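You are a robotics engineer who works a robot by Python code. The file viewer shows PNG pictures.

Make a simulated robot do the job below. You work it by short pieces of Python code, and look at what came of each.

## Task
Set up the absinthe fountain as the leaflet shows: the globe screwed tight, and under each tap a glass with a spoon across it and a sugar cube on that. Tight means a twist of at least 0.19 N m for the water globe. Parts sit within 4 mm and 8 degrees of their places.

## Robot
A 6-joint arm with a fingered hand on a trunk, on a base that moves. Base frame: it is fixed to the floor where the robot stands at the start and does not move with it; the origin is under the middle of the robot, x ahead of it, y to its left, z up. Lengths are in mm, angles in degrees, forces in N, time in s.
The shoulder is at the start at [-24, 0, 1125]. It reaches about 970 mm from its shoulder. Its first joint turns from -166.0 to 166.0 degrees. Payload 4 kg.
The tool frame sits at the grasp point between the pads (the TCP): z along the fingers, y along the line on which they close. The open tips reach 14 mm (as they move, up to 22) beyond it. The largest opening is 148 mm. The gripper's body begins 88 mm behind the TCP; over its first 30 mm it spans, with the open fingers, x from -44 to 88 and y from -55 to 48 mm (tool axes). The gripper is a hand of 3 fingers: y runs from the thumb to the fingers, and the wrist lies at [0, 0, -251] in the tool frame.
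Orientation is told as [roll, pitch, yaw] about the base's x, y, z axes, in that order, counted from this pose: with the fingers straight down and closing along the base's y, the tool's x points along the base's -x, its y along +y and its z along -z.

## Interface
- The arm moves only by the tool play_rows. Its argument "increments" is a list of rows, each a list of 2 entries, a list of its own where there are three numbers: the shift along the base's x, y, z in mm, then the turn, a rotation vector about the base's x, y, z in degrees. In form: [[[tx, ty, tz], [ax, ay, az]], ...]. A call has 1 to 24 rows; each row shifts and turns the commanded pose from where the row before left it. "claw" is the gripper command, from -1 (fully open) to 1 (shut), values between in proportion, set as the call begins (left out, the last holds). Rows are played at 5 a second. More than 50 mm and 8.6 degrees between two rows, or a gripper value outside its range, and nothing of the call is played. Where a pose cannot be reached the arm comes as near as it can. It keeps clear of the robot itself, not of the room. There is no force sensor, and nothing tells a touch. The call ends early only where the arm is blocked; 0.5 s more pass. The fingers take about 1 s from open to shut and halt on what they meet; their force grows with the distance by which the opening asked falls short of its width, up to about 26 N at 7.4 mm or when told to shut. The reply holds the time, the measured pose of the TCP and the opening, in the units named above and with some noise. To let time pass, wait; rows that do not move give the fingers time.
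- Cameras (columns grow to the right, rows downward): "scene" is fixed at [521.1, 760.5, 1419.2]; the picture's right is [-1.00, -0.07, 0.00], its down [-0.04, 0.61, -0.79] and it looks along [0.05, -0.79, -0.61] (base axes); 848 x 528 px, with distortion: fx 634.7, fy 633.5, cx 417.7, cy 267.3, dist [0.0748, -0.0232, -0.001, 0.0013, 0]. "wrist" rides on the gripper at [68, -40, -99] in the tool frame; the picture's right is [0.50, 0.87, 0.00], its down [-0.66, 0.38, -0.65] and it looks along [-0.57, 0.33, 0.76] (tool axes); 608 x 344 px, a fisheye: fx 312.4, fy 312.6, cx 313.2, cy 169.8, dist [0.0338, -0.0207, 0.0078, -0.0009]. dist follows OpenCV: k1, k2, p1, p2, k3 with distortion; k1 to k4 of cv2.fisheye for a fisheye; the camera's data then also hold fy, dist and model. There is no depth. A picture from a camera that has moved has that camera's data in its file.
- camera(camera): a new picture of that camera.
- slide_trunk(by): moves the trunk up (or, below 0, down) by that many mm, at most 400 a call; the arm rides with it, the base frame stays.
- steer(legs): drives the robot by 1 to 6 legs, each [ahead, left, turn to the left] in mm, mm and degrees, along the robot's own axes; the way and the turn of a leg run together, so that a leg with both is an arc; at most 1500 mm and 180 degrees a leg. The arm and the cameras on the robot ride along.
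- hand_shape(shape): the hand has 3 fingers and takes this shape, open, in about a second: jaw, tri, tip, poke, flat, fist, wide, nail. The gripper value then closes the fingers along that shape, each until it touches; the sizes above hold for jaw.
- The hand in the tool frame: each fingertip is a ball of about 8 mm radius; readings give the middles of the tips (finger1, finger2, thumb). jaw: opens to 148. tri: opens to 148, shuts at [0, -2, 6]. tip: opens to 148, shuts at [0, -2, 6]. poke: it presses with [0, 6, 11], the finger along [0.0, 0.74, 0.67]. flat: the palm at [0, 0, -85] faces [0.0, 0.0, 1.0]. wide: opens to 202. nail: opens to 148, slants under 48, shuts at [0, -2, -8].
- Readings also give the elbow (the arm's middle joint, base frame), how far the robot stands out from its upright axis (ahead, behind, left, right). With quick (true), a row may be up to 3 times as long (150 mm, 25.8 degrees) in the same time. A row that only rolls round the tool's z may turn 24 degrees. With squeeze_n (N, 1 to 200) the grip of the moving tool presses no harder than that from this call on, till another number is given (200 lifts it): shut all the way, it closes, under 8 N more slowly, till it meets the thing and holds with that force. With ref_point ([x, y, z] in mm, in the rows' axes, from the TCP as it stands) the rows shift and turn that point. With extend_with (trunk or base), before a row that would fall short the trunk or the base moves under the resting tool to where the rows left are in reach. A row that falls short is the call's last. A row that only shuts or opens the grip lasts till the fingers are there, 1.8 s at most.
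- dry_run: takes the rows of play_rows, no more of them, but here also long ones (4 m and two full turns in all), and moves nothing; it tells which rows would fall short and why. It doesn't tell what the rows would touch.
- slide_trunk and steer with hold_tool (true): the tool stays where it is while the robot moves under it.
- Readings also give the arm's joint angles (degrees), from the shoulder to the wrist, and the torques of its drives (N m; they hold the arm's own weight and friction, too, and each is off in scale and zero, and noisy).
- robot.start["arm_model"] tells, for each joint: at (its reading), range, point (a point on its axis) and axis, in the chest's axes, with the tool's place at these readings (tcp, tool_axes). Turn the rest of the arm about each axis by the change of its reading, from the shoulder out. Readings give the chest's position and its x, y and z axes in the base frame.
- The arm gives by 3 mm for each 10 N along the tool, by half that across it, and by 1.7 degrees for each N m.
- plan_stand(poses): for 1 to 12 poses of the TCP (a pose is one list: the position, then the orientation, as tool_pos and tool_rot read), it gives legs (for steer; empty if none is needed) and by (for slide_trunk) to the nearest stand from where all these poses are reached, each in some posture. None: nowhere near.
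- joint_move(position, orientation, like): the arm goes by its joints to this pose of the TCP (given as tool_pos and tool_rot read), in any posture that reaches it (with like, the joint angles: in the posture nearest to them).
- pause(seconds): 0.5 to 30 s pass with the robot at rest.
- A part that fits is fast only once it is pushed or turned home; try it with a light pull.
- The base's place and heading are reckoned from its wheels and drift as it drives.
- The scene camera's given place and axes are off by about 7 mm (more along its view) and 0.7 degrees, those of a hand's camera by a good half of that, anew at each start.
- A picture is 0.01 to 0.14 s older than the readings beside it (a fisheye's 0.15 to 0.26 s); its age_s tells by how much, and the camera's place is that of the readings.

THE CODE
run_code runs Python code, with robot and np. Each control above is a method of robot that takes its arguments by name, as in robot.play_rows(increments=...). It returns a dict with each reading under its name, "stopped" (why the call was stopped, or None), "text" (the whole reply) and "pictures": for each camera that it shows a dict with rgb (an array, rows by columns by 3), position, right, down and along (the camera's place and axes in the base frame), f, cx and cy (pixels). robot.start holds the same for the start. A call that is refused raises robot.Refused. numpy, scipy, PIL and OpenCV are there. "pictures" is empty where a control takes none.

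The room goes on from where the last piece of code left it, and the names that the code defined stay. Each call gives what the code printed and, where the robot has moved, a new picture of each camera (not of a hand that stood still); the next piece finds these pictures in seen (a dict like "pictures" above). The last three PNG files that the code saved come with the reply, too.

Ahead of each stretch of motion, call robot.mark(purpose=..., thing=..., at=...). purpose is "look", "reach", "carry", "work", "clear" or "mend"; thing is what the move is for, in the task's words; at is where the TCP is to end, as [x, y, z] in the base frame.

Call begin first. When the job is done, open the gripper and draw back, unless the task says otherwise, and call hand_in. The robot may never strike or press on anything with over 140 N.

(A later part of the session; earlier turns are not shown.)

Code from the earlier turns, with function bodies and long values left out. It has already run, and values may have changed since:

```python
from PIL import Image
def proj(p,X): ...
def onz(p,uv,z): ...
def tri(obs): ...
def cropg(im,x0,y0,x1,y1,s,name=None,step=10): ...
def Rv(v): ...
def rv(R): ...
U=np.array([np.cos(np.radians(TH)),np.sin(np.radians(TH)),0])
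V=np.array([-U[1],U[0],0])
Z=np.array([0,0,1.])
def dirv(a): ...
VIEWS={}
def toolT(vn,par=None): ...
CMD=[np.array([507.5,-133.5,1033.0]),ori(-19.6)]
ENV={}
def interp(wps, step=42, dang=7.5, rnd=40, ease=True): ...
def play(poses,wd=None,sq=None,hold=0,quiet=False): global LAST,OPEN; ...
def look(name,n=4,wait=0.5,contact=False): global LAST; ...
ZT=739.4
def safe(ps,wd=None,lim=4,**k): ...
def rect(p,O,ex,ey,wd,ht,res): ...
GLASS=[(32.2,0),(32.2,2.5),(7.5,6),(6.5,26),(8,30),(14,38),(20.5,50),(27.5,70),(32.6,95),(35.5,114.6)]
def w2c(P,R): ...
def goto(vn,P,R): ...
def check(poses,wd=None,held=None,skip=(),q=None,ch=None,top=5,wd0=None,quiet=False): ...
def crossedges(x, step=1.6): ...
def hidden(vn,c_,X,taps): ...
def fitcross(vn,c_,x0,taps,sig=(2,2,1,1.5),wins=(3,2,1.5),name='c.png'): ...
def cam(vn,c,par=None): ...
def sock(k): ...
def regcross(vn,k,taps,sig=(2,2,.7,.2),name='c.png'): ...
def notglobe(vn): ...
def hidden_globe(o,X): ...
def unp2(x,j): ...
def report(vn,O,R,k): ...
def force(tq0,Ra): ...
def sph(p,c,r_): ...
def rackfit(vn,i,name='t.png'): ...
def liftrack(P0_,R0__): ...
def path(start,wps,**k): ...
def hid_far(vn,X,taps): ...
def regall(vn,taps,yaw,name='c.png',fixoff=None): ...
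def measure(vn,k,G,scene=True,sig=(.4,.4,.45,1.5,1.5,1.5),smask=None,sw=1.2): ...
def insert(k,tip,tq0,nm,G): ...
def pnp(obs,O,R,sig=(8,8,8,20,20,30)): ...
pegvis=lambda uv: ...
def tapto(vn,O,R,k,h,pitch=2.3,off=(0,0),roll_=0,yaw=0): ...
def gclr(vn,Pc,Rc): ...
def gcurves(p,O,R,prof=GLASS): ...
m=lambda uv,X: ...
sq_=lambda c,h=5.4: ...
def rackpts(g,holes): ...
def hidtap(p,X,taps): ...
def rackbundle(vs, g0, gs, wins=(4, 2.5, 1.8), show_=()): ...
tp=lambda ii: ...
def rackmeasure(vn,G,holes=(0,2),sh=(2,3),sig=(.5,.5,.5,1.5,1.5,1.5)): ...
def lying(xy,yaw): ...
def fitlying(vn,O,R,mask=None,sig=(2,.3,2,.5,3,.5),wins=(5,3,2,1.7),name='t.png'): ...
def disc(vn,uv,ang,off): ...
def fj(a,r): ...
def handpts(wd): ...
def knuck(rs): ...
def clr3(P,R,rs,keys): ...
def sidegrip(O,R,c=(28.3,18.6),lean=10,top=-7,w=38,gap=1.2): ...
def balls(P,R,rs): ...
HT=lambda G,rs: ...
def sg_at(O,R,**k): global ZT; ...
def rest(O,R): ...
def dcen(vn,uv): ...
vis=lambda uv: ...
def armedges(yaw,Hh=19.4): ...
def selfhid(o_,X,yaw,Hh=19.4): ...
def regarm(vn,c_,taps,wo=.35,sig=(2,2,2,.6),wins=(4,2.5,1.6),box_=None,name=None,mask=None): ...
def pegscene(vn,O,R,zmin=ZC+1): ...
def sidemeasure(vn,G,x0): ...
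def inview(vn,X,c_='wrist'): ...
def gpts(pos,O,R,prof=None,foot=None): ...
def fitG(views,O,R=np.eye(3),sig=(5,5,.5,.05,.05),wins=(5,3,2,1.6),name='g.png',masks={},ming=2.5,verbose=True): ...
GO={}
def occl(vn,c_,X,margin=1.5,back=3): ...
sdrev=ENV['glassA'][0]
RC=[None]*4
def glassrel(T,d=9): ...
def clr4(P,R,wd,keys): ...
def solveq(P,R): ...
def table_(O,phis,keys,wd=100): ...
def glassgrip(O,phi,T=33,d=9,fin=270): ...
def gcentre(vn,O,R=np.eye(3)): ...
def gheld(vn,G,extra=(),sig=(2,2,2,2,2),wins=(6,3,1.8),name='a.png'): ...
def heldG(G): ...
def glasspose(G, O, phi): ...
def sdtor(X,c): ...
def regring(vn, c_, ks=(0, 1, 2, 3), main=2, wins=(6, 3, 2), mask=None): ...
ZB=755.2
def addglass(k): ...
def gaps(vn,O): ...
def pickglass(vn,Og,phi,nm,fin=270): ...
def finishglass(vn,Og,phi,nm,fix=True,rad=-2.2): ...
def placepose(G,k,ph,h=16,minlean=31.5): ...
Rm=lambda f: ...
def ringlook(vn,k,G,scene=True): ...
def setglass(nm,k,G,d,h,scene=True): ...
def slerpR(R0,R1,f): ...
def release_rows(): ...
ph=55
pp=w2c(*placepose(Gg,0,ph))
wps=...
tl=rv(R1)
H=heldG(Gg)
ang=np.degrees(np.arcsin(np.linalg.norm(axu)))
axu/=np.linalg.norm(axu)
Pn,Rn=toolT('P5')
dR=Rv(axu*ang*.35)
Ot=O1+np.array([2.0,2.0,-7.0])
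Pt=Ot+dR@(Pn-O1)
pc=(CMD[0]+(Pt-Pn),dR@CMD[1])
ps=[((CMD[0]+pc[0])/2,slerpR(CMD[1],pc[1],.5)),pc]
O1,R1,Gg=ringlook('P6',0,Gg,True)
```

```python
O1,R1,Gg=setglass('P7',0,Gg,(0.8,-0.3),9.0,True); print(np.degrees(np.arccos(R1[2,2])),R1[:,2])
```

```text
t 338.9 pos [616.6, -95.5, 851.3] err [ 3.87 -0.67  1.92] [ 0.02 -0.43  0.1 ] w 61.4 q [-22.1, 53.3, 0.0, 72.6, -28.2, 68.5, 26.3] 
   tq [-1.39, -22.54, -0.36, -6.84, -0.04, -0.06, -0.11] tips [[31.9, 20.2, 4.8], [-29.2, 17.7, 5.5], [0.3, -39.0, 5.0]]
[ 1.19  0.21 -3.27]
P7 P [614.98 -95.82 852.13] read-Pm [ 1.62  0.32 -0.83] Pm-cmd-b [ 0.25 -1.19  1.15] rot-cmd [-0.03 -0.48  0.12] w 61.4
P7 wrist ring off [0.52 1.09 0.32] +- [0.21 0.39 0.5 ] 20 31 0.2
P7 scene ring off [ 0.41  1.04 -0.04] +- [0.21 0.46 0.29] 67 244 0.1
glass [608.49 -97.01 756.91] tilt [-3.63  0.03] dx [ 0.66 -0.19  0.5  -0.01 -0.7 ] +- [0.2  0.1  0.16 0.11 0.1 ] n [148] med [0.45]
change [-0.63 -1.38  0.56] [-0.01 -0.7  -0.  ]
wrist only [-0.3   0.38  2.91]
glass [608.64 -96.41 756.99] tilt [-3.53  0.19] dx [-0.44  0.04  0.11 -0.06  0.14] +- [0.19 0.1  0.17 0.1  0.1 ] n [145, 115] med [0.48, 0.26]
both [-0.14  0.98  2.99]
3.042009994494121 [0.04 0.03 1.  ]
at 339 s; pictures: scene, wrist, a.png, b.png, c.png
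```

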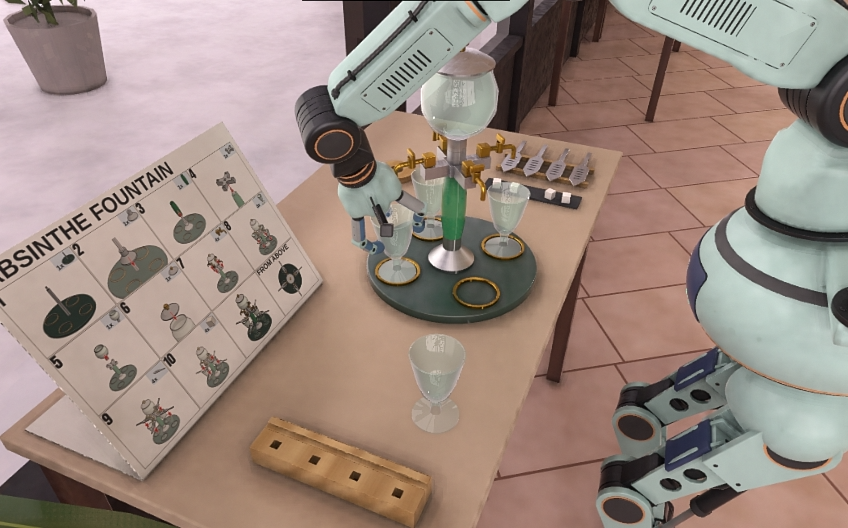

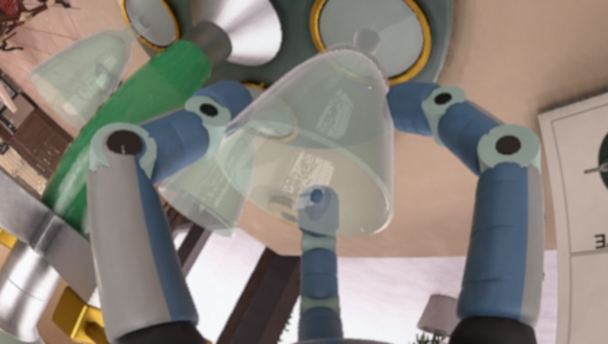

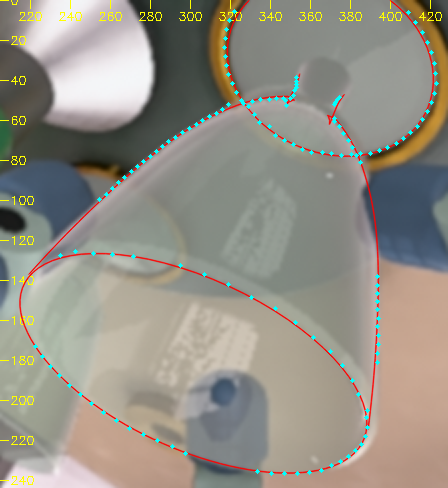

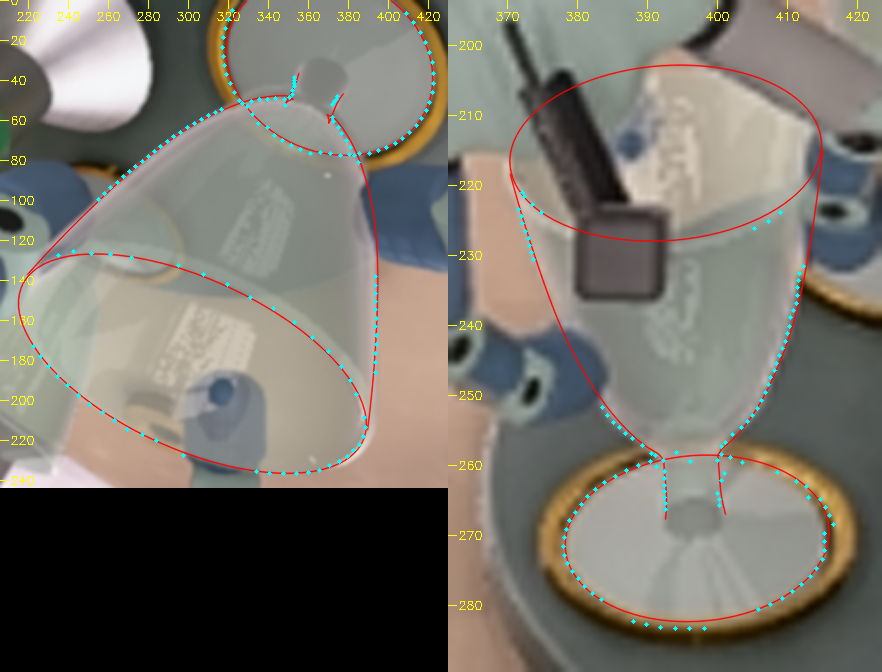

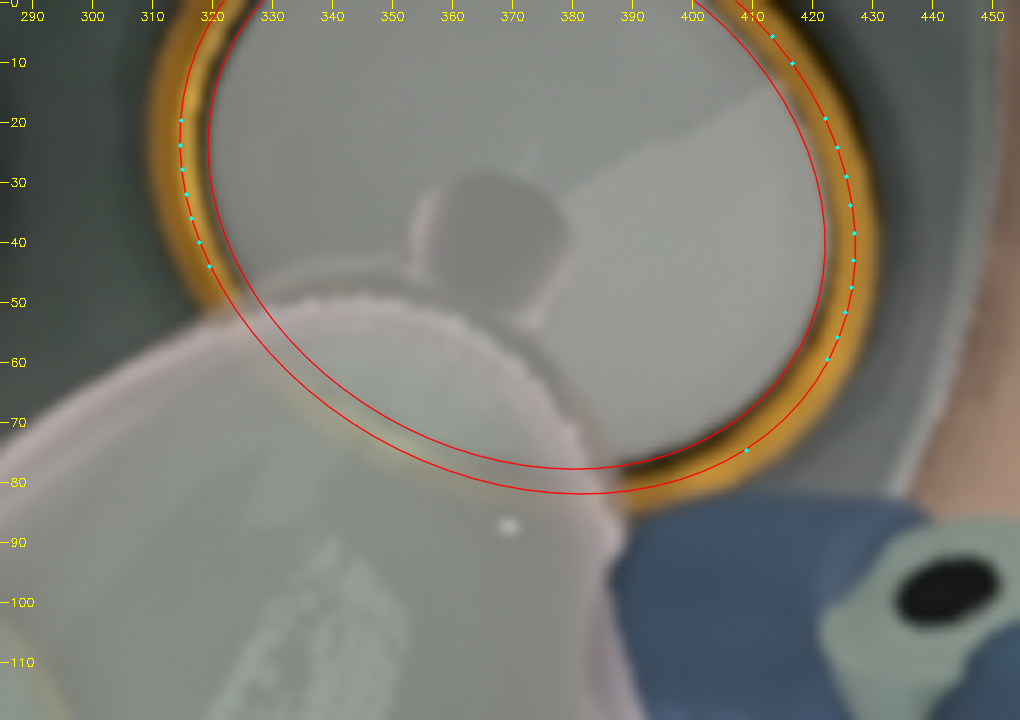

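```python
addglass(0)
rel=release_rows()
P0_,R0__=CMD; z_=R0__[:,2]
for phi in (85,100,115):
    Pg,Rg=glassgrip(GO['C'],phi,T=35,fin=30); pa=w2c(Pg-Rg[:,2]*60,Rg)
    wps=[(P0_-z_*48+dirv(55)*45,R0__),(np.array([630,40,945]),slerpR(R0__,pa[1],.4)),(pa[0]-Rg[:,2]*32+np.array([12,-18,0]),pa[1]),pa]
    ps=rel+path(rel[-1],wps)
    print(phi,pa[0])
    qs,e,res=check(ps,100,wd0=62,top=6,skip=('g0',))
    check(ps[3:],100,wd0=100,top=3)
    qq=qs[-1]
    pg=w2c(Pg,Rg); G_=(Rg.T@(GO['C']-Pg),Rg.T)
    for ph in (85,100,115):
        pp=w2c(*placepose(G_,1,ph,h=0))
        check(path(pg,[pp])[-1:],62,held=heldG(G_),wd0=62,top=4,q=qq,skip=('base','ring1','table','glassC'))
```

```text
85 [534.23 226.76 884.23]
n 15 ikerr 0.1 qend [-58.  54.   0.  73. -31.  78.  30.] maxdq [4. 3. 0. 6. 1. 5. 1.] min|J6| 68.0
  clear [('t0', (8.3, 0, 50)), ('glassC', (27.1, 11, 11)), ('col', (37.2, 1, 35)), ('crossA', (39.1, 1, 27)), ('rod', (48.8, 1, 35)), ('ring0', (50.9, 1, 11))]
n 12 ikerr 0.0 qend [-58.  54.   0.  73. -31.  78.  30.] maxdq [4. 3. 0. 6. 1. 5. 1.] min|J6| 68.0
  clear [('g0', (12.6, 0, 35)), ('glassC', (27.1, 8, 11)), ('t0', (32.5, 0, 50))]
n 1 ikerr 0.0 qend [-35.  38.   0. 116. -53.  49.  36.] maxdq [24. 17.  0. 43. 22. 29.  7.] min|J6| 49.0
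  clear [('t1', (11.9, 0, 291)), ('bell', (28.1, 0, 113)), ('crossB', (36.1, 0, 15)), ('col', (40.5, 0, 23))]
n 1 ikerr 0.0 qend [-36.  35.   0. 123. -67.  43.  38.] maxdq [23. 19.  0. 50. 36. 35.  8.] min|J6| 43.0
  clear [('t1', (12.2, 0, 291)), ('bell', (27.9, 0, 110)), ('col', (44.6, 0, 111)), ('crossB', (45.6, 0, 16))]
n 1 ikerr 0.0 qend [-35.  33.   0. 130. -86.  39.  42.] maxdq [23. 21.  0. 57. 54. 39. 13.] min|J6| 39.0
  clear [('t1', (12.5, 0, 291)), ('bell', (28.1, 0, 107)), ('col', (44.8, 0, 108)), ('crossB', (54.4, 0, 476))]
100 [524.58 226.35 884.23]
n 15 ikerr 0.1 qend [-61.  50.   0.  84. -38.  69.  25.] maxdq [4. 3. 0. 6. 2. 5. 2.] min|J6| 68.0
  clear [('t0', (8.3, 0, 50)), ('glassC', (20.9, 11, 11)), ('col', (37.2, 1, 35)), ('crossA', (39.1, 1, 27)), ('rod', (48.8, 1, 35)), ('ring0', (50.9, 1, 11))]
n 12 ikerr 0.0 qend [-61.  50.   0.  84. -38.  69.  25.] maxdq [4. 3. 0. 6. 2. 5. 2.] min|J6| 68.0
  clear [('g0', (12.6, 0, 35)), ('glassC', (20.9, 8, 11)), ('t0', (32.5, 0, 50))]
n 1 ikerr 0.0 qend [-35.  38.   0. 116. -53.  49.  36.] maxdq [26. 12.  0. 32. 15. 21. 11.] min|J6| 49.0
  clear [('t1', (11.9, 0, 291)), ('bell', (28.6, 0, 113)), ('crossB', (36.1, 0, 15)), ('col', (40.5, 0, 23))]
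n 1 ikerr 0.0 qend [-36.  35.   0. 123. -67.  43.  38.] maxdq [25. 14.  0. 39. 29. 26. 13.] min|J6| 43.0
  clear [('t1', (12.2, 0, 291)), ('bell', (28.1, 0, 113)), ('col', (44.8, 0, 114)), ('crossB', (45.6, 0, 16))]
n 1 ikerr 0.0 qend [-35.  33.   0. 130. -86.  39.  42.] maxdq [26. 17.  0. 46. 47. 30. 17.] min|J6| 39.0
  clear [('t1', (12.5, 0, 291)), ('bell', (27.9, 0, 110)), ('col', (44.6, 0, 111)), ('crossB', (54.4, 0, 476))]
115 [515.36 223.46 884.23]
n 16 ikerr 0.1 qend [-63.  45.   0.  95. -47.  61.  22.] maxdq [5. 3. 0. 6. 2. 4. 2.] min|J6| 61.0
  clear [('t0', (8.3, 0, 50)), ('glassC', (17.9, 13, 11)), ('col', (37.2, 1, 35)), ('crossA', (39.1, 1, 27)), ('rod', (48.8, 1, 35)), ('ring0', (50.9, 1, 11))]
n 13 ikerr 0.0 qend [-63.  45.   0.  95. -47.  61.  22.] maxdq [5. 3. 0. 6. 2. 4. 2.] min|J6| 61.0
  clear [('g0', (12.6, 0, 35)), ('glassC', (17.9, 10, 11)), ('t0', (32.5, 0, 50))]
n 1 ikerr 0.2 qend [-35.  38.   0. 116. -53.  49.  36.] maxdq [28.  7.  0. 21.  6. 12. 15.] min|J6| 49.0
  clear [('t1', (11.9, 0, 291)), ('bell', (28.1, 0, 116)), ('crossB', (36.1, 0, 15)), ('col', (40.5, 0, 23))]
n 1 ikerr 0.0 qend [-36.  35.   0. 123. -67.  43.  38.] maxdq [27. 10.  0. 29. 20. 17. 16.] min|J6| 43.0
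  clear [('t1', (12.2, 0, 291)), ('bell', (28.6, 0, 113)), ('col', (45.4, 0, 114)), ('crossB', (45.6, 0, 16))]
n 1 ikerr 0.0 qend [-35.  33.   0. 130. -86.  39.  42.] maxdq [28. 12.  0. 36. 38. 22. 21.] min|J6| 39.0
  clear [('t1', (12.5, 0, 291)), ('bell', (28.1, 0, 113)), ('col', (44.8, 0, 114)), ('crossB', (54.4, 0, 476))]
at 339 s; pictures: none, as the robot has not moved
```

```python
phi=90
Pg,Rg=glassgrip(GO['C'],phi,T=35,fin=30); pa=w2c(Pg-Rg[:,2]*60,Rg)
wps=[(P0_-z_*48+dirv(55)*45,R0__),(np.array([630,40,945]),slerpR(R0__,pa[1],.4)),(pa[0]-Rg[:,2]*32+np.array([12,-18,0]),pa[1]),pa]
ps=path(rel[-1],wps)
robot.mark(purpose='clear',thing='glass',at=[float(x) for x in rel[-1][0]])
play(rel,wd=100,quiet=True)
robot.mark(purpose='reach',thing='glass',at=[float(x) for x in pa[0]])
play(ps,wd=92)
look('Q1',n=8)
Og,_=fitG([('Q1','wrist',1)],GO['C'],sig=(5,5,2,.3,.3),wins=(9,5,3,1.8))
print(Og)
```

```text
t 343.6 pos [531.4, 227.6, 885.6] err [0.39 0.7  1.37] [ 0.15 -0.42 -0.05] w 91.2 q [-59.4, 52.5, 0.0, 77.0, -33.7, 74.7, 28.5] 
   tq [-2.48, -22.13, -0.02, -6.43, -0.16, 0.58, -0.07] tips [[47.0, 27.4, 6.4], [-45.3, 27.4, 5.9], [-0.1, -54.1, 6.1]]
Q1 P [532.04 227.14 885.2 ] read-Pm [-0.02  0.25  0.27] Pm-cmd-b [-1.39  0.05 -0.9 ] rot-cmd [ 0.17 -0.37 -0.1 ] w 91.2
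glass [533.01 189.3  737.79] tilt [0.37 0.17] dx [ 1.42 -2.54 -1.62  0.37  0.17] +- [0.19 0.29 0.29 0.15 0.15] n [156] med [0.38]
[533.01 189.3  737.79]
at 344 s; pictures: scene, wrist, g.png
```

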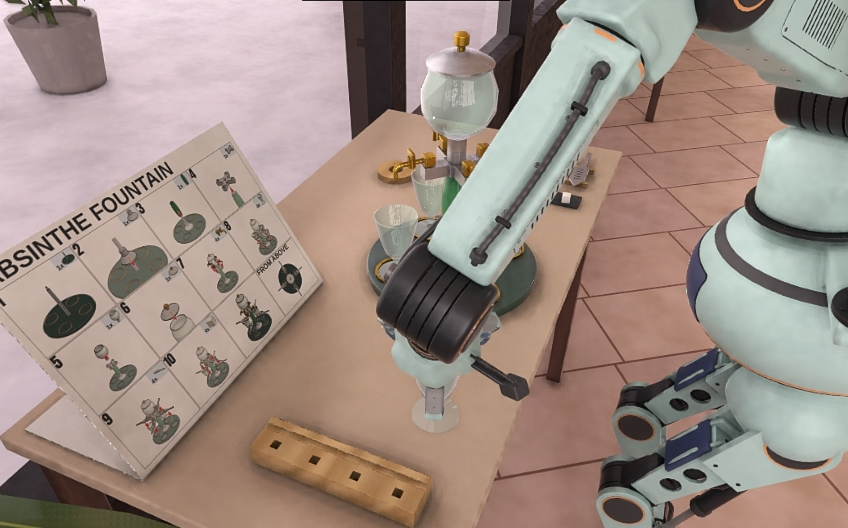

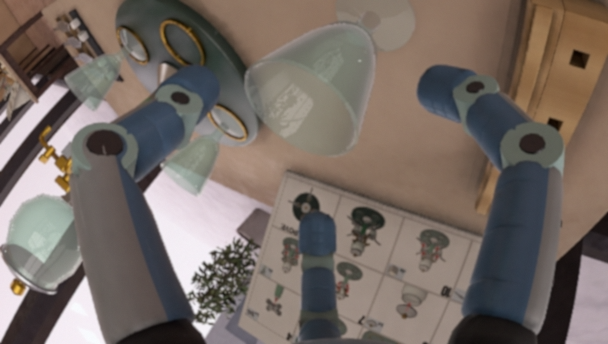

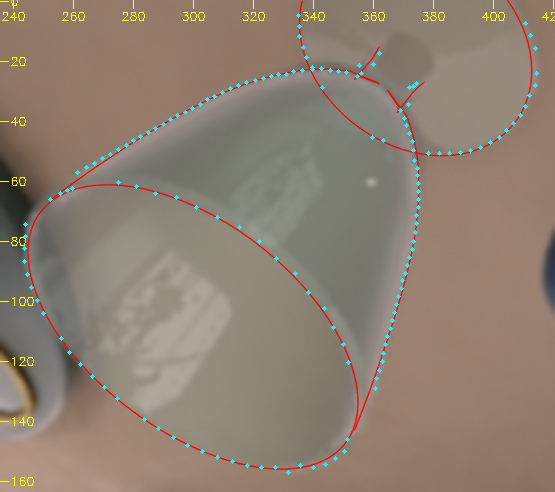

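```python
print(glassrel(33,9),glassrel(35,9))
ENV['glassC']=(sdrev,np.array([Og[0],Og[1],ZT]),GLASS)
Pg,Rg=glassgrip(Og,phi,T=35,fin=30); pg=goto('Q1',Pg,Rg); ps=interp([(pg[0]-Rg[:,2]*25,pg[1]),pg],step=22); safe(ps,92,lim=3,top=3)
robot.mark(purpose='reach',thing='glass',at=[float(x) for x in pg[0]])
play(ps,wd=92,quiet=True); look('Q2',n=8,wait=0)
Og,_=fitG([('Q2','wrist',1)],Og,sig=(3,3,3,.4,.4),wins=(6,3,1.8),name=None); g_,c_=gaps('Q2',Og); print('gaps',g_,'centre',c_)
```

```text
[-0.89 93.09 45.92] [-0.83 92.36 46.16]
n 4 ikerr 0.1 qend [-56.  55.   0.  81. -36.  68.  29.] maxdq [1. 1. 0. 1. 1. 2. 1.] min|J6| 68.0
  clear [('glassC', (5.5, 2, 35)), ('table', (48.6, 3, 11)), ('ridge', (59.0, 3, 7))]
Q2 P [534.76 189.04 833.71] read-Pm [0.2  0.42 0.13] Pm-cmd-b [-0.53 -2.19 -2.83] rot-cmd [ 0.24 -0.31 -0.14] w 91.2
glass [533.24 187.47 738.85] tilt [-0.79 -0.8 ] dx [-0.75 -0.86  1.05 -0.79 -0.8 ] +- [0.13 0.17 0.16 0.13 0.14] n [131] med [0.42]
gaps [11.22  9.12  9.28] centre [ 0.37 -0.57 89.94]
at 345 s; pictures: scene, wrist
```

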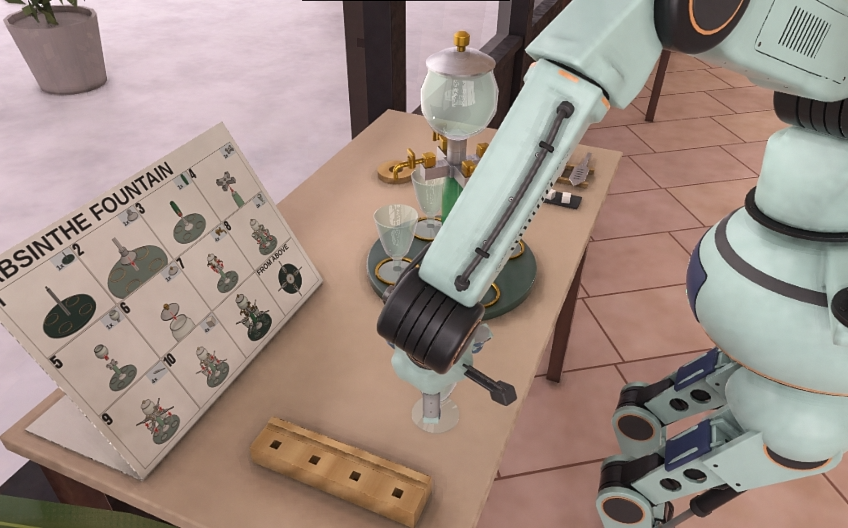

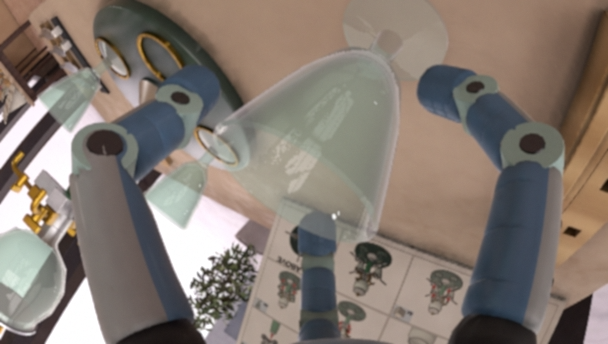

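```python
Gg=finishglass('Q2',Og,phi,'Q')
ENV.pop('glassC',None)
H=heldG(Gg)
for ph in (85,95,105):
    pp=w2c(*placepose(Gg,1,ph,h=12))
    print(ph,pp[0],'lean',np.degrees(np.arccos(-pp[1][2,2])),'true lean',np.degrees(np.arccos(-glasspose(Gg,RC[1],ph)[1][2,2])))
    wps=[(CMD[0]+Z*18+np.array([-4,-15,0]),slerpR(CMD[1],pp[1],.15)),(pp[0]+dirv(85)*55+Z*3,pp[1]),pp]
    ps=interp(wps,step=36)
    check(ps,62,held=H,wd0=62,top=7)
```

```text
t 348.4 pos [536.3, 187.8, 853.0] err [ 3.54 -0.94  1.75] [ 0.24 -0.32 -0.19] w 63.4 q [-55.8, 53.1, 0.0, 82.0, -36.0, 68.9, 29.1] 
   tq [-2.6, -22.4, -0.24, -6.64, -0.25, 0.89, -0.14] tips [[37.7, 19.8, 6.5], [-28.7, 18.1, 5.2], [0.0, -40.5, 5.0]]
Q4 P [535.56 188.23 853.  ] read-Pm [ 0.4  -0.13 -0.06] Pm-cmd-b [ 1.14 -1.01  0.21] rot-cmd [ 0.26 -0.33 -0.16] w 63.4
glass [532.21 180.46 754.13] tilt [-5.    0.89] dx [-1.11 -1.75 -1.12 -5.02  0.92] +- [0.15 0.22 0.18 0.11 0.14] n [125] med [0.43]
change [-2.23 -7.88 -0.85] [-5.02  0.92  0.  ]
balls z [ 71.2 103.7 105.1] gaps [-2.1 -7.4 -2.5] centre [ 0.73 -2.56 94.1 ]
85 [475.58 -46.96 864.86] lean 31.500000000000007 true lean 29.916784815400824
n 8 ikerr 0.0 qend [-33.  34.   0. 117. -50.  46.  34.] maxdq [4. 4. 0. 7. 3. 4. 1.] min|J6| 46.0
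  clear [('ring1', (7.1, 7, 83)), ('base', (12.3, 7, 83)), ('t1', (12.6, 7, 50)), ('table', (25.9, 0, 80)), ('crossB', (26.4, 7, 16)), ('bell', (29.6, 7, 113)), ('col', (39.6, 7, 23))]
95 [475.03 -46.84 864.86] lean 31.500000000000007 true lean 29.91678481540081
n 8 ikerr 0.0 qend [-34.  33.   0. 122. -59.  42.  33.] maxdq [4. 4. 0. 8. 4. 5. 1.] min|J6| 42.0
  clear [('ring1', (7.1, 7, 83)), ('base', (12.3, 7, 83)), ('t1', (12.9, 7, 50)), ('table', (25.9, 0, 80)), ('bell', (30.1, 7, 113)), ('crossB', (33.1, 7, 17)), ('col', (45.5, 7, 23))]
105 [474.47 -46.82 864.86] lean 31.500000000000007 true lean 29.91678481540081
n 8 ikerr 0.0 qend [-34.  31.   0. 126. -69.  39.  34.] maxdq [5. 4. 0. 9. 6. 5. 2.] min|J6| 39.0
  clear [('ring1', (7.1, 7, 83)), ('base', (12.3, 7, 83)), ('t1', (13.1, 7, 50)), ('table', (25.9, 0, 80)), ('bell', (29.7, 7, 110)), ('crossB', (39.6, 7, 17)), ('col', (48.2, 7, 111))]
at 348 s; pictures: scene, wrist, a.png
```

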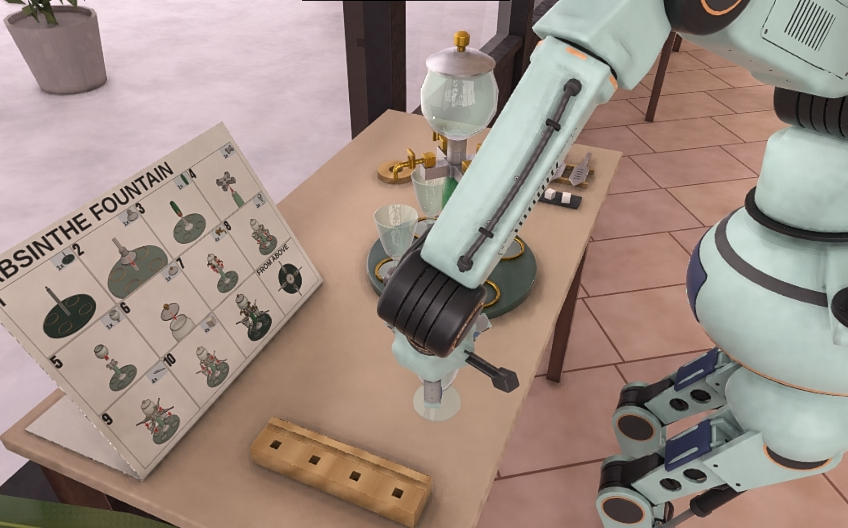

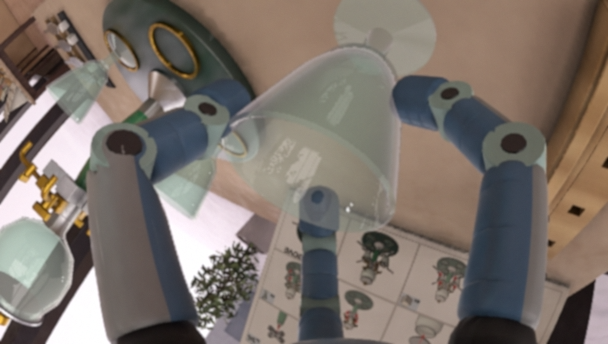

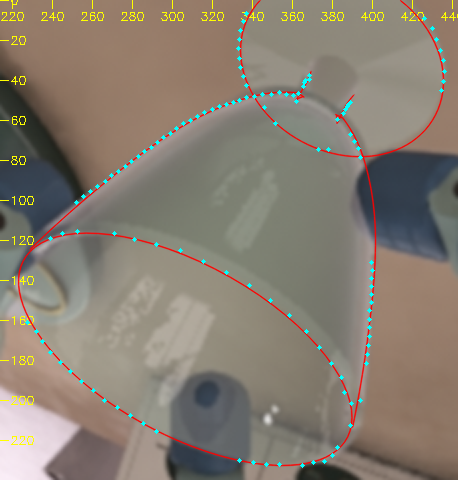

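```python
ph=92
pp=w2c(*placepose(Gg,1,ph,h=14))
wps=[(CMD[0]+Z*18+np.array([-4,-15,0]),slerpR(CMD[1],pp[1],.15)),(pp[0]+dirv(85)*55+Z*5,pp[1]),pp]
ps=interp(wps,step=34)
robot.mark(purpose='carry',thing='glass',at=[float(x) for x in pp[0]])
play(ps); look('Q5',n=8)
O1,R1,Gg=ringlook('Q5',1,Gg,False); print(np.degrees(np.arccos(R1[2,2])),R1[:,2])
```

```text
t 350.6 pos [478.0, -45.7, 868.4] err [2.8  1.17 1.54] [ 0.14 -0.23 -0.25] w 62.9 q [-33.7, 32.9, 0.0, 120.1, -55.8, 43.6, 33.3] 
   tq [-1.92, -17.18, -0.31, -5.13, -0.22, 0.8, -0.06] tips [[35.7, 20.1, 5.4], [-29.5, 17.2, 5.7], [0.0, -40.5, 5.0]]
Q5 P [477.83 -46.2  868.01] read-Pm [0.09 0.6  1.08] Pm-cmd-b [ 0.91  0.66 -0.64] rot-cmd [ 0.11 -0.23 -0.21] w 62.9
Q5 wrist ring off [-1.27  0.65 -1.27] +- [0.47 0.35 0.5 ] 12 91 0.16
Q5 scene ring off [ 0.52  0.89 -0.03] +- [0.21 0.45 0.29] 55 193 0.1
glass [475.57 -48.87 767.94] tilt [-2.   -0.26] dx [-0.01 -0.92  0.42 -0.53  0.02] +- [0.16 0.18 0.18 0.12 0.14] n [125] med [0.45]
change [-0.02 -1.55  0.47] [-0.53  0.02  0.  ]
wrist only [-0.27 -0.24 13.94]
2.0177084250194004 [-0.    0.03  1.  ]
at 351 s; pictures: scene, wrist, a.png, c.png
```

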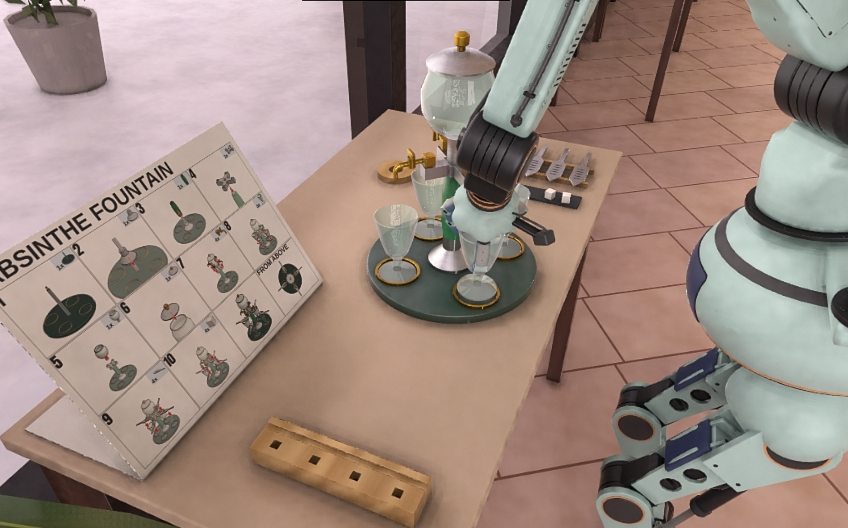

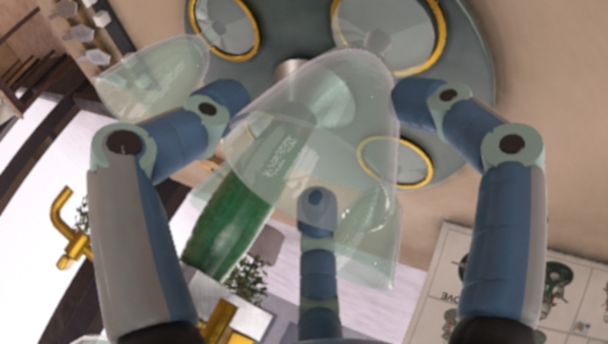

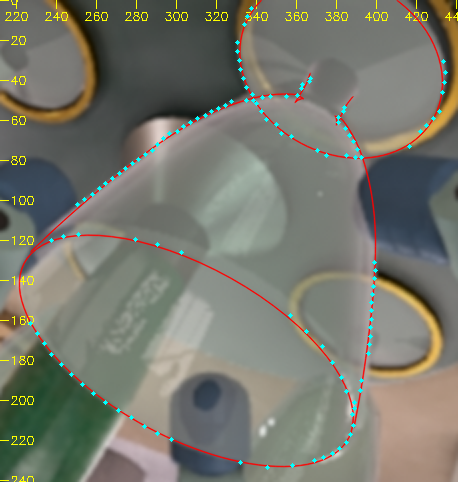

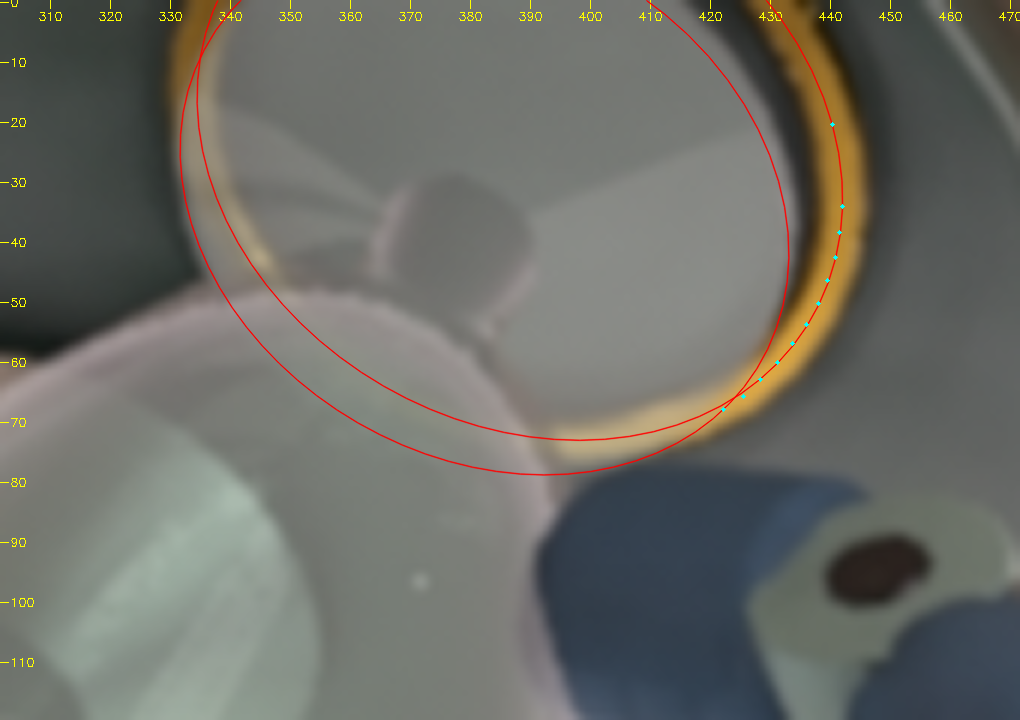

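```python
O1,R1,Gg=setglass('Q6',1,Gg,(0.0,0.4),13.0,False); print(np.degrees(np.arccos(R1[2,2])),R1[:,2])
```

```text
t 352.4 pos [477.9, -45.6, 855.9] err [2.7  0.87 2.04] [ 0.14 -0.23 -0.25] w 63.5 q [-33.6, 34.6, 0.0, 119.8, -57.2, 42.8, 35.1] 
   tq [-1.06, -17.52, -0.16, -4.81, -0.26, 0.74, -0.06] tips [[34.3, 20.9, 5.3], [-29.5, 17.2, 5.7], [0.0, -40.5, 5.0]]
[ 0.84  0.19 -0.13]
Q6 P [477.52 -45.94 855.42] read-Pm [0.38 0.34 0.48] Pm-cmd-b [ 0.32  0.33 -0.04] rot-cmd [ 0.11 -0.23 -0.23] w 63.5
Q6 wrist ring off [-0.28 -0.34 -0.41] +- [0.38 0.29 0.46] 12 101 0.16
Q6 scene ring off [ 0.51  0.91 -0.03] +- [0.21 0.44 0.29] 67 201 0.11
glass [477.42 -48.94 756.34] tilt [-1.49 -0.88] dx [ 0.43  0.02  0.14  0.52 -0.62] +- [0.16 0.2  0.19 0.12 0.13] n [123] med [0.48]
change [1.19 0.67 0.13] [ 0.52 -0.62  0.  ]
wrist only [ 1.59 -0.31  2.34]
1.727271829968131 [-0.02  0.03  1.  ]
at 352 s; pictures: scene, wrist, a.png, c.png
```

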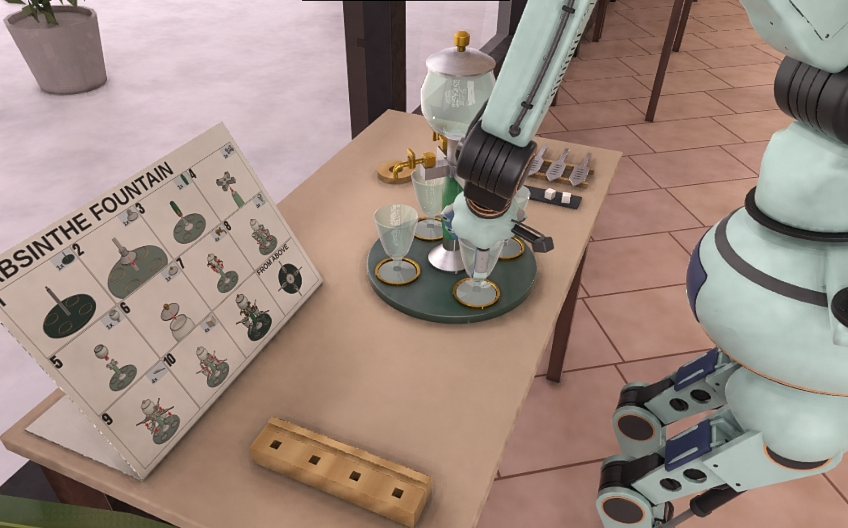

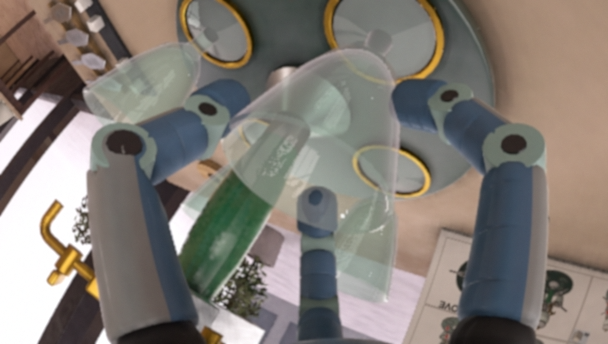

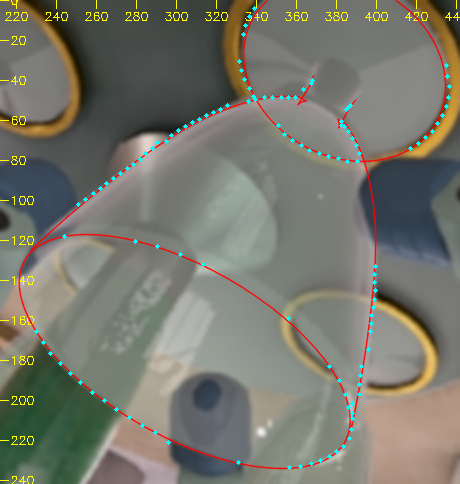

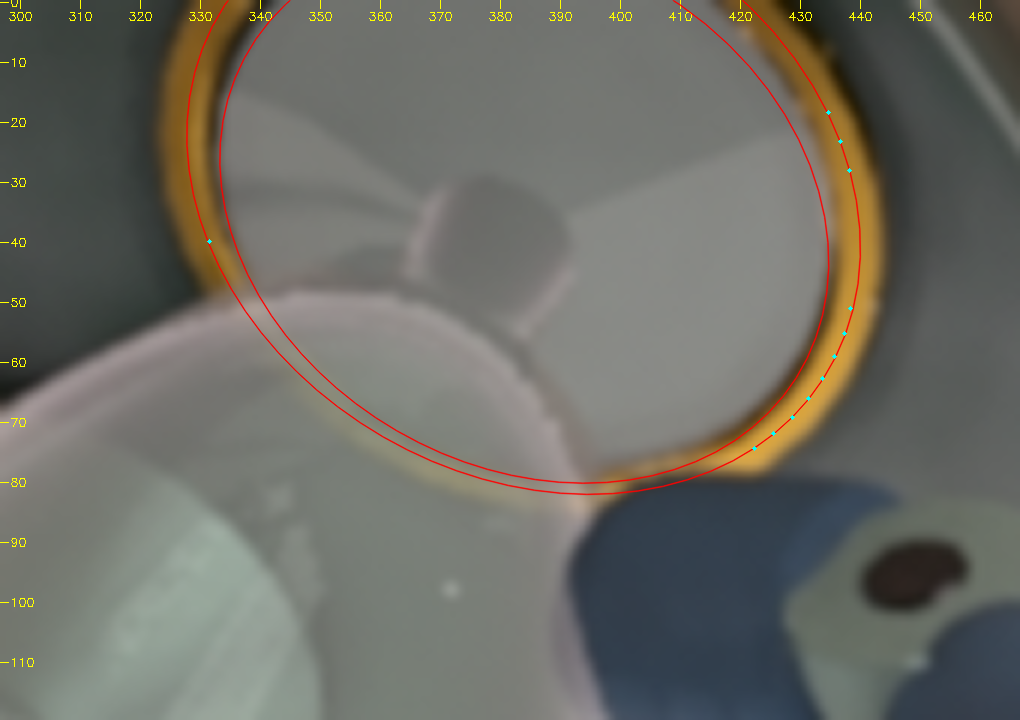

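```python
O2,R2=fitG([('Q6','wrist',1),('Q6','scene',1.5)],O1,R1,sig=(2,2,2,1,1),wins=(3,1.8),name='b.png'); print('both',O2-RC[1])
print([ (k,[c for c in ('scene','wrist') if c in v]) for k,v in VIEWS.items()][-5:])
print(list(VIEWS.keys()))
```

```text
glass [476.02 -47.37 757.08] tilt [-1.13 -0.55] dx [-0.98  1.11  0.8   0.36  0.32] +- [0.11 0.15 0.18 0.11 0.12] n [116, 123] med [0.62, 0.27]
both [0.19 1.26 3.08]
[('Q1', ['scene', 'wrist']), ('Q2', ['scene', 'wrist']), ('Q4', ['scene', 'wrist']), ('Q5', ['scene', 'wrist']), ('Q6', ['scene', 'wrist'])]
['start', 'A0', 'A1', 'A2', 'A3', 'A4', 'A5', 'A6', 'A7', 'A8', 'A9', 'A10', 'A11', 'B1', 'B2', 'B3', 'B4', 'B5', 'B6', 'B7', 'C1', 'C2', 'C3', 'C4', 'C5', 'C6', 'C7', 'D1', 'D2', 'D3', 'D4', 'D5', 'D6', 'D7', 'D8', 'D9', 'D10', 'D11', 'D12', 'D13', 'D14', 'E1', 'E2', 'E3', 'E4', 'E5', 'E6', 'E7', 'F1', 'F1s', 'F2', 'F3', 'F4', 'F5', 'F6', 'F7', 'F8', 'F9', 'F10', 'G1', 'G2', 'G3', 'G4', 'G5', 'H1', 'H2', 'H3', 'H4', 'H5', 'H6c', 'I1', 'I2', 'I3', 'I4', 'I5', 'I6', 'I7', 'I8c', 'J1', 'J2', 'J3', 'J4', 'J5', 'J6', 'J7', 'J8', 'J9', 'J10c', 'K1', 'K2', 'K3', 'K4', 'K5', 'K6', 'K7', 'K8', 'K9', 'L1', 'L2', 'L3', 'L4', 'L5', 'L6', 'L7', 'L8', 'L9', 'L10', 'L11', 'L12', 'M0', 'M1', 'M2', 'M3', 'M4', 'M5', 'M6', 'N1', 'N2', 'N4', 'N5', 'N6', 'P1', 'P2', 'P4', 'P5', 'P6', 'P7', 'Q1', 'Q2', 'Q4', 'Q5', 'Q6']
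at 352 s; pictures: b.png
```

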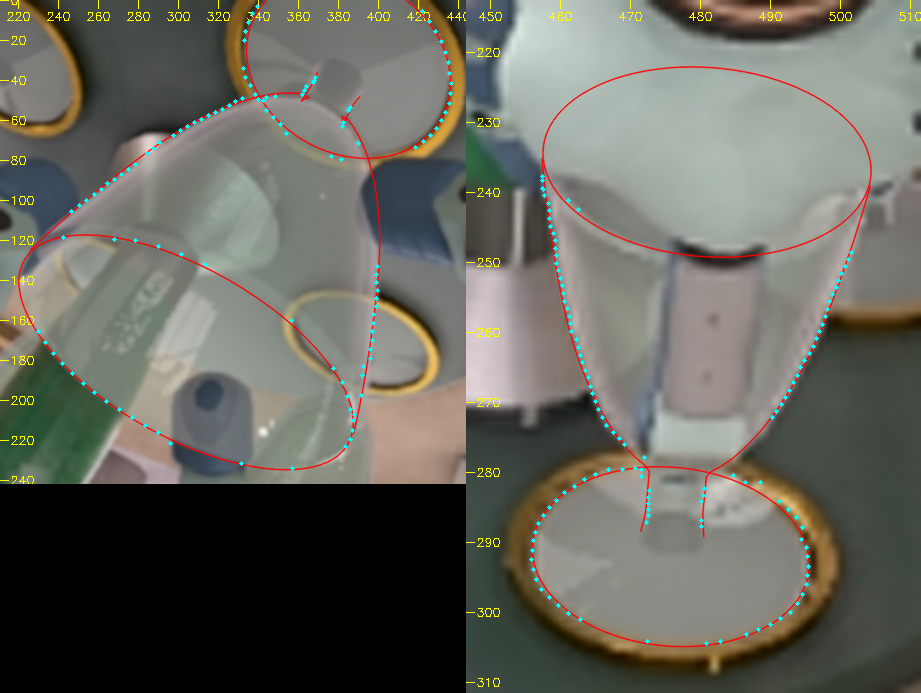

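```python
SC=np.array([330,-480,759.])
out=[]
for vn,v in VIEWS.items():
    if 'wrist' not in v: continue
    try: p=cam(vn,'wrist')
    except Exception as e: continue
    d=SC-p['position']; cs=d@p['along']/np.linalg.norm(d)
    if cs<0.3: continue
    uv=proj(p,SC[None])[0]
    if -20<uv[0]<630 and -20<uv[1]<360: out.append((round(np.linalg.norm(d)),vn,uv.round(0),p['position'].round(0)))
for o in sorted(out,key=lambda o:o[0])[:25]: print(o)
p=cam('F1s','scene'); cropg(p['rgb'],480,130,610,220,9,'a.png')
```

```text
(442, 'G5', array([  4., 137.]), array([ 354., -142., 1043.]))
(444, 'G4', array([  5., 136.]), array([ 354., -142., 1046.]))
(452, 'G3', array([ 11., 130.]), array([ 356., -142., 1059.]))
(454, 'G2', array([ 11., 128.]), array([ 357., -142., 1061.]))
(462, 'G1', array([ 14., 127.]), array([ 354., -144., 1075.]))
(548, 'Q6', array([83., 53.]), array([404.,  39., 921.]))
(551, 'D14', array([50., -0.]), array([ 442., -117., 1157.]))
(552, 'Q5', array([89., 49.]), array([404.,  39., 932.]))
(590, 'P7', array([132., 132.]), array([607.,  16., 920.]))
(591, 'P6', array([135., 129.]), array([605.,  15., 928.]))
(596, 'P5', array([143., 120.]), array([607.,  19., 930.]))
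(600, 'D9', array([152., 160.]), array([ 486.,  -70., 1169.]))
(607, 'H6c', array([331., 227.]), array([ 512.,   23., 1047.]))
(610, 'I8c', array([186., 161.]), array([ 588.,   -8., 1047.]))
(615, 'H5', array([328., 220.]), array([ 513.,   22., 1064.]))
(620, 'I7', array([191., 154.]), array([ 588.,   -7., 1064.]))
(623, 'H4', array([328., 208.]), array([ 516.,   27., 1069.]))
(628, 'I5', array([204., 133.]), array([ 590.,    7., 1058.]))
(628, 'I6', array([204., 133.]), array([ 590.,    7., 1058.]))
(782, 'Q2', array([63., 62.]), array([463., 278., 895.]))
(785, 'Q4', array([69., 56.]), array([464., 278., 915.]))
(829, 'Q1', array([79., 53.]), array([460., 316., 946.]))
at 352 s; pictures: a.png
```

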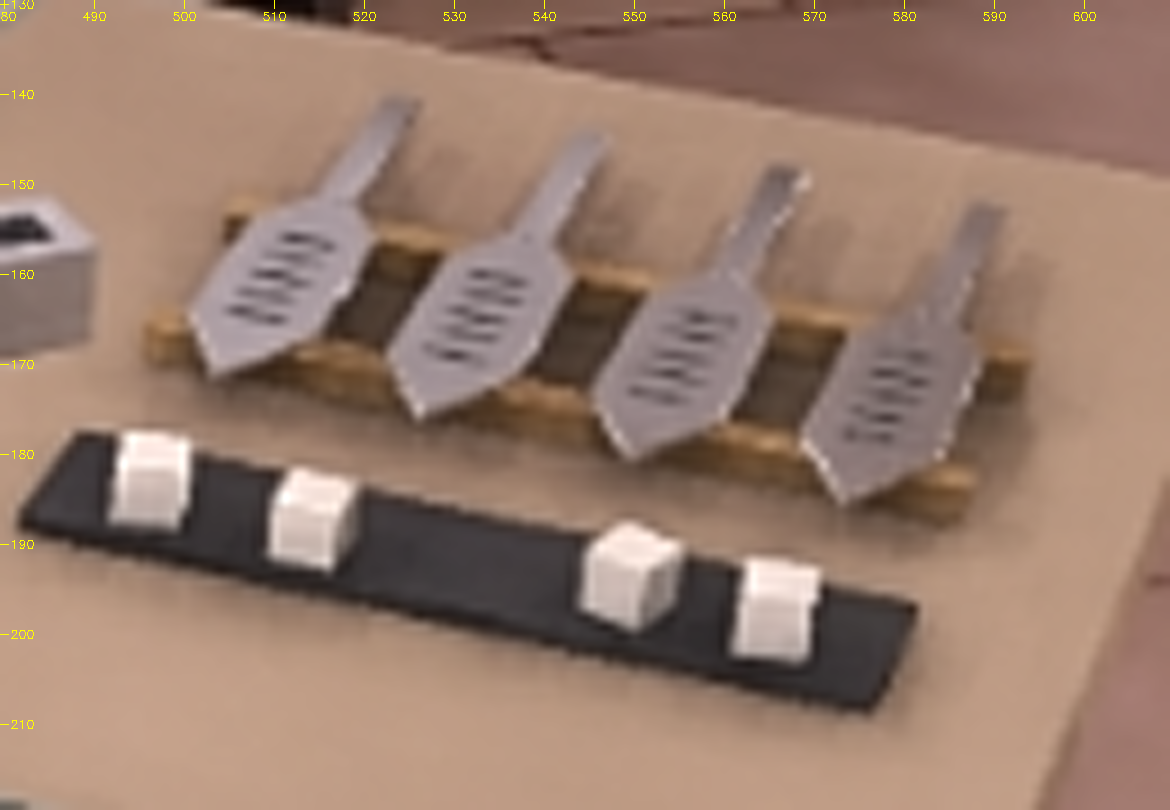

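```python
ims=[]
for vn,box in (('G5',(0,50,130,200)),('Q6',(50,0,160,110)),('P7',(90,70,190,170))):
    p=cam(vn,'wrist'); c=cropg(p['rgb'],*box,6 if vn!='G5' else 5); ims.append(c)
Hh=max(i.shape[0] for i in ims); Image.fromarray(np.hstack([np.pad(i,((0,Hh-i.shape[0]),(0,0),(0,0))) for i in ims])[:, :1900]).save('a.png')
import os; print(sorted(os.listdir('.')))
```

```text
['.link', '.mark', '.new', '.shown', 'a.png', 'b.png', 'c.png', 'fit.png', 'g.png', 'now.json', 'pics', 'printed.txt', 's.png', 't.png', 't2.png', 'w.png']
at 352 s; pictures: a.png
```

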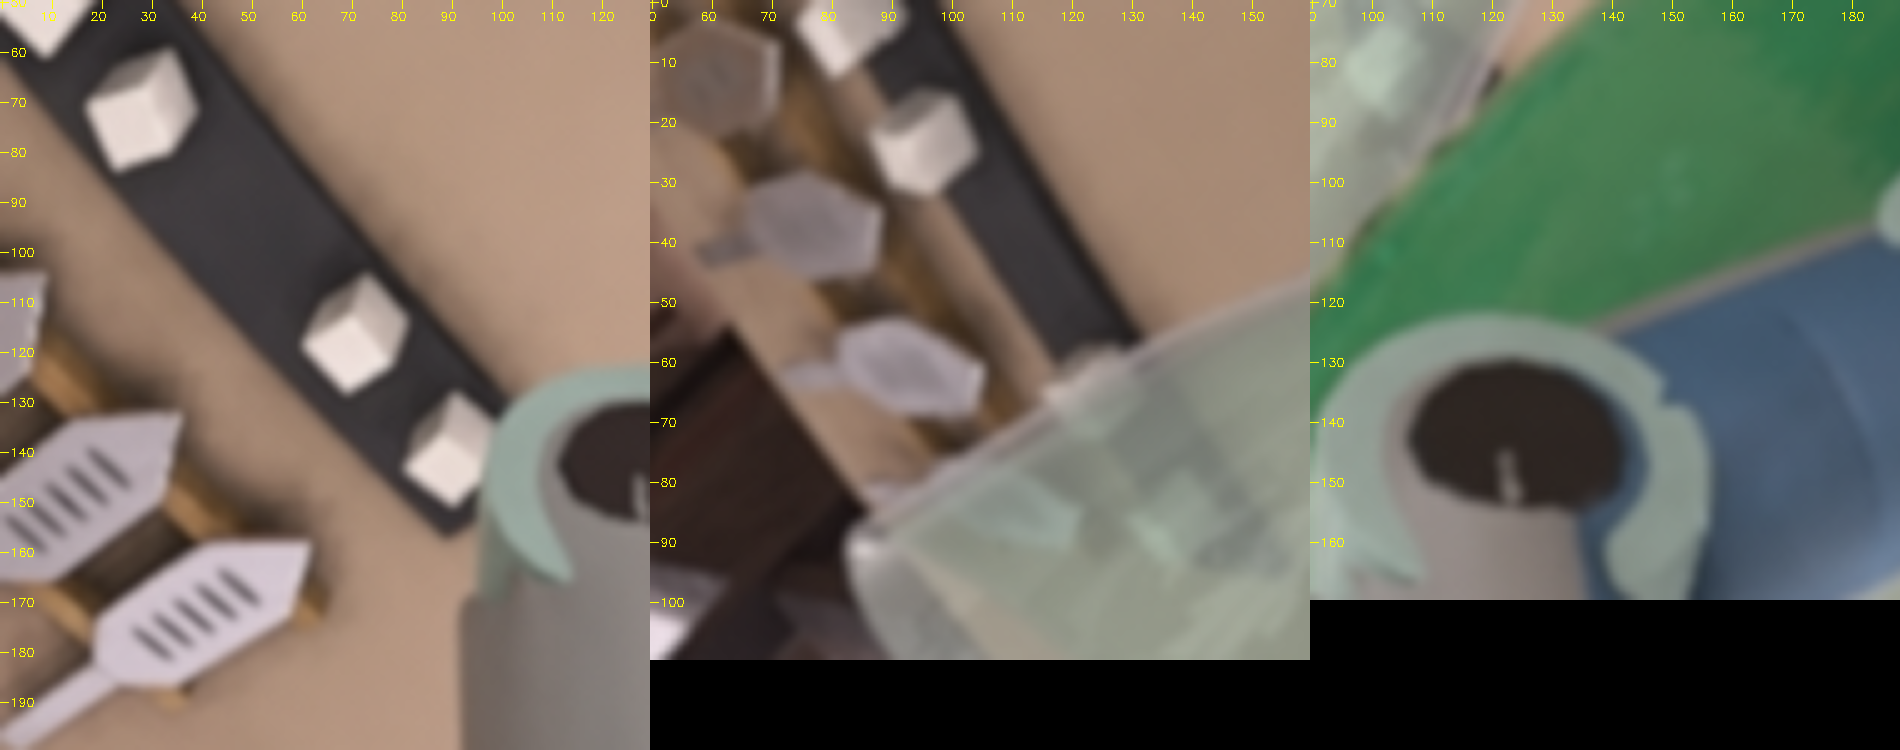

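```python
print(handpts(20)[:14])
```

```text
[[ 33.83  19.53 -74.81  11.5 ]
 [ 36.48  21.06 -63.62  11.5 ]
 [ 39.14  22.6  -52.44  11.5 ]
 [ 41.79  24.13 -41.25  11.5 ]
 [ 39.08  22.57 -33.97  11.5 ]
 [ 36.38  21.   -26.69  11.5 ]
 [ 33.67  19.44 -19.41  11.5 ]
 [ 30.96  17.87 -12.12  11.5 ]
 [ 27.64  15.96  -7.59  10.3 ]
 [ 24.31  14.04  -3.06  10.3 ]
 [ 20.99  12.12   1.47  10.3 ]
 [ 17.67  10.2    6.    10.3 ]
 [-33.83  19.53 -74.81  11.5 ]
 [-36.48  21.06 -63.62  11.5 ]]
at 352 s; pictures: none, as the robot has not moved
```

```python
ps_=cam('F1s','scene'); pg5=cam('G5','wrist')
tips_s=[(503.3,171.4),(526.5,176),(549.7,180.8),(573.4,185.6)]; ends_s=[(524.2,140.6),(545.5,144.3),(567.2,148.2),(589.1,152.3)]
for a,b in zip(tips_s,[(61.8,158),(36,132),(8.5,104.3)]): print(tri([(ps_,np.array(a)),(pg5,np.array(b))]))
for z in (755,760):
    for a,b in zip(tips_s,ends_s):
        T_=onz(ps_,np.array(a),z); E_=onz(ps_,np.array(b),z); d=E_-T_; print(z,T_,E_,np.linalg.norm(d).round(1),np.degrees(np.arctan2(d[1],d[0])).round(1))
# rectified view
O_=np.array([470,-380,759.])
im=rect(ps_,O_,-U,-V,260,260,.3); im2=rect(pg5,O_,-U,-V,260,260,.3)
Image.fromarray(np.hstack([im,im2])).save('a.png')
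```

```text
(array([ 411.95, -473.19,  748.9 ]), [array([-0.1, -0.1]), array([-0.1, -0.2])])
(array([ 364.5 , -451.26,  751.55]), [array([-0.2, -0.1]), array([-0.2, -0.4])])
(array([ 317.13, -437.99,  748.93]), [array([-0.3, -0.1]), array([-0.4, -0.4])])
755 [ 412.79 -461.59  755.  ] [ 358.31 -611.52  755.  ] 159.5 -110.0
755 [ 364.91 -444.46  755.  ] [ 311.15 -595.25  755.  ] 160.1 -109.6
755 [ 318.34 -426.83  755.  ] [ 264.29 -578.28  755.  ] 160.8 -109.6
755 [ 272.02 -409.64  755.  ] [ 218.29 -560.65  755.  ] 160.3 -109.6
760 [ 413.63 -452.4   760.  ] [ 359.56 -601.2   760.  ] 158.3 -110.0
760 [ 366.1 -435.4  760. ] [ 312.75 -585.05  760.  ] 158.9 -109.6
760 [ 319.89 -417.91  760.  ] [ 266.25 -568.21  760.  ] 159.6 -109.6
760 [ 273.91 -400.84  760.  ] [ 220.6  -550.71  760.  ] 159.1 -109.6
at 352 s; pictures: a.png
```

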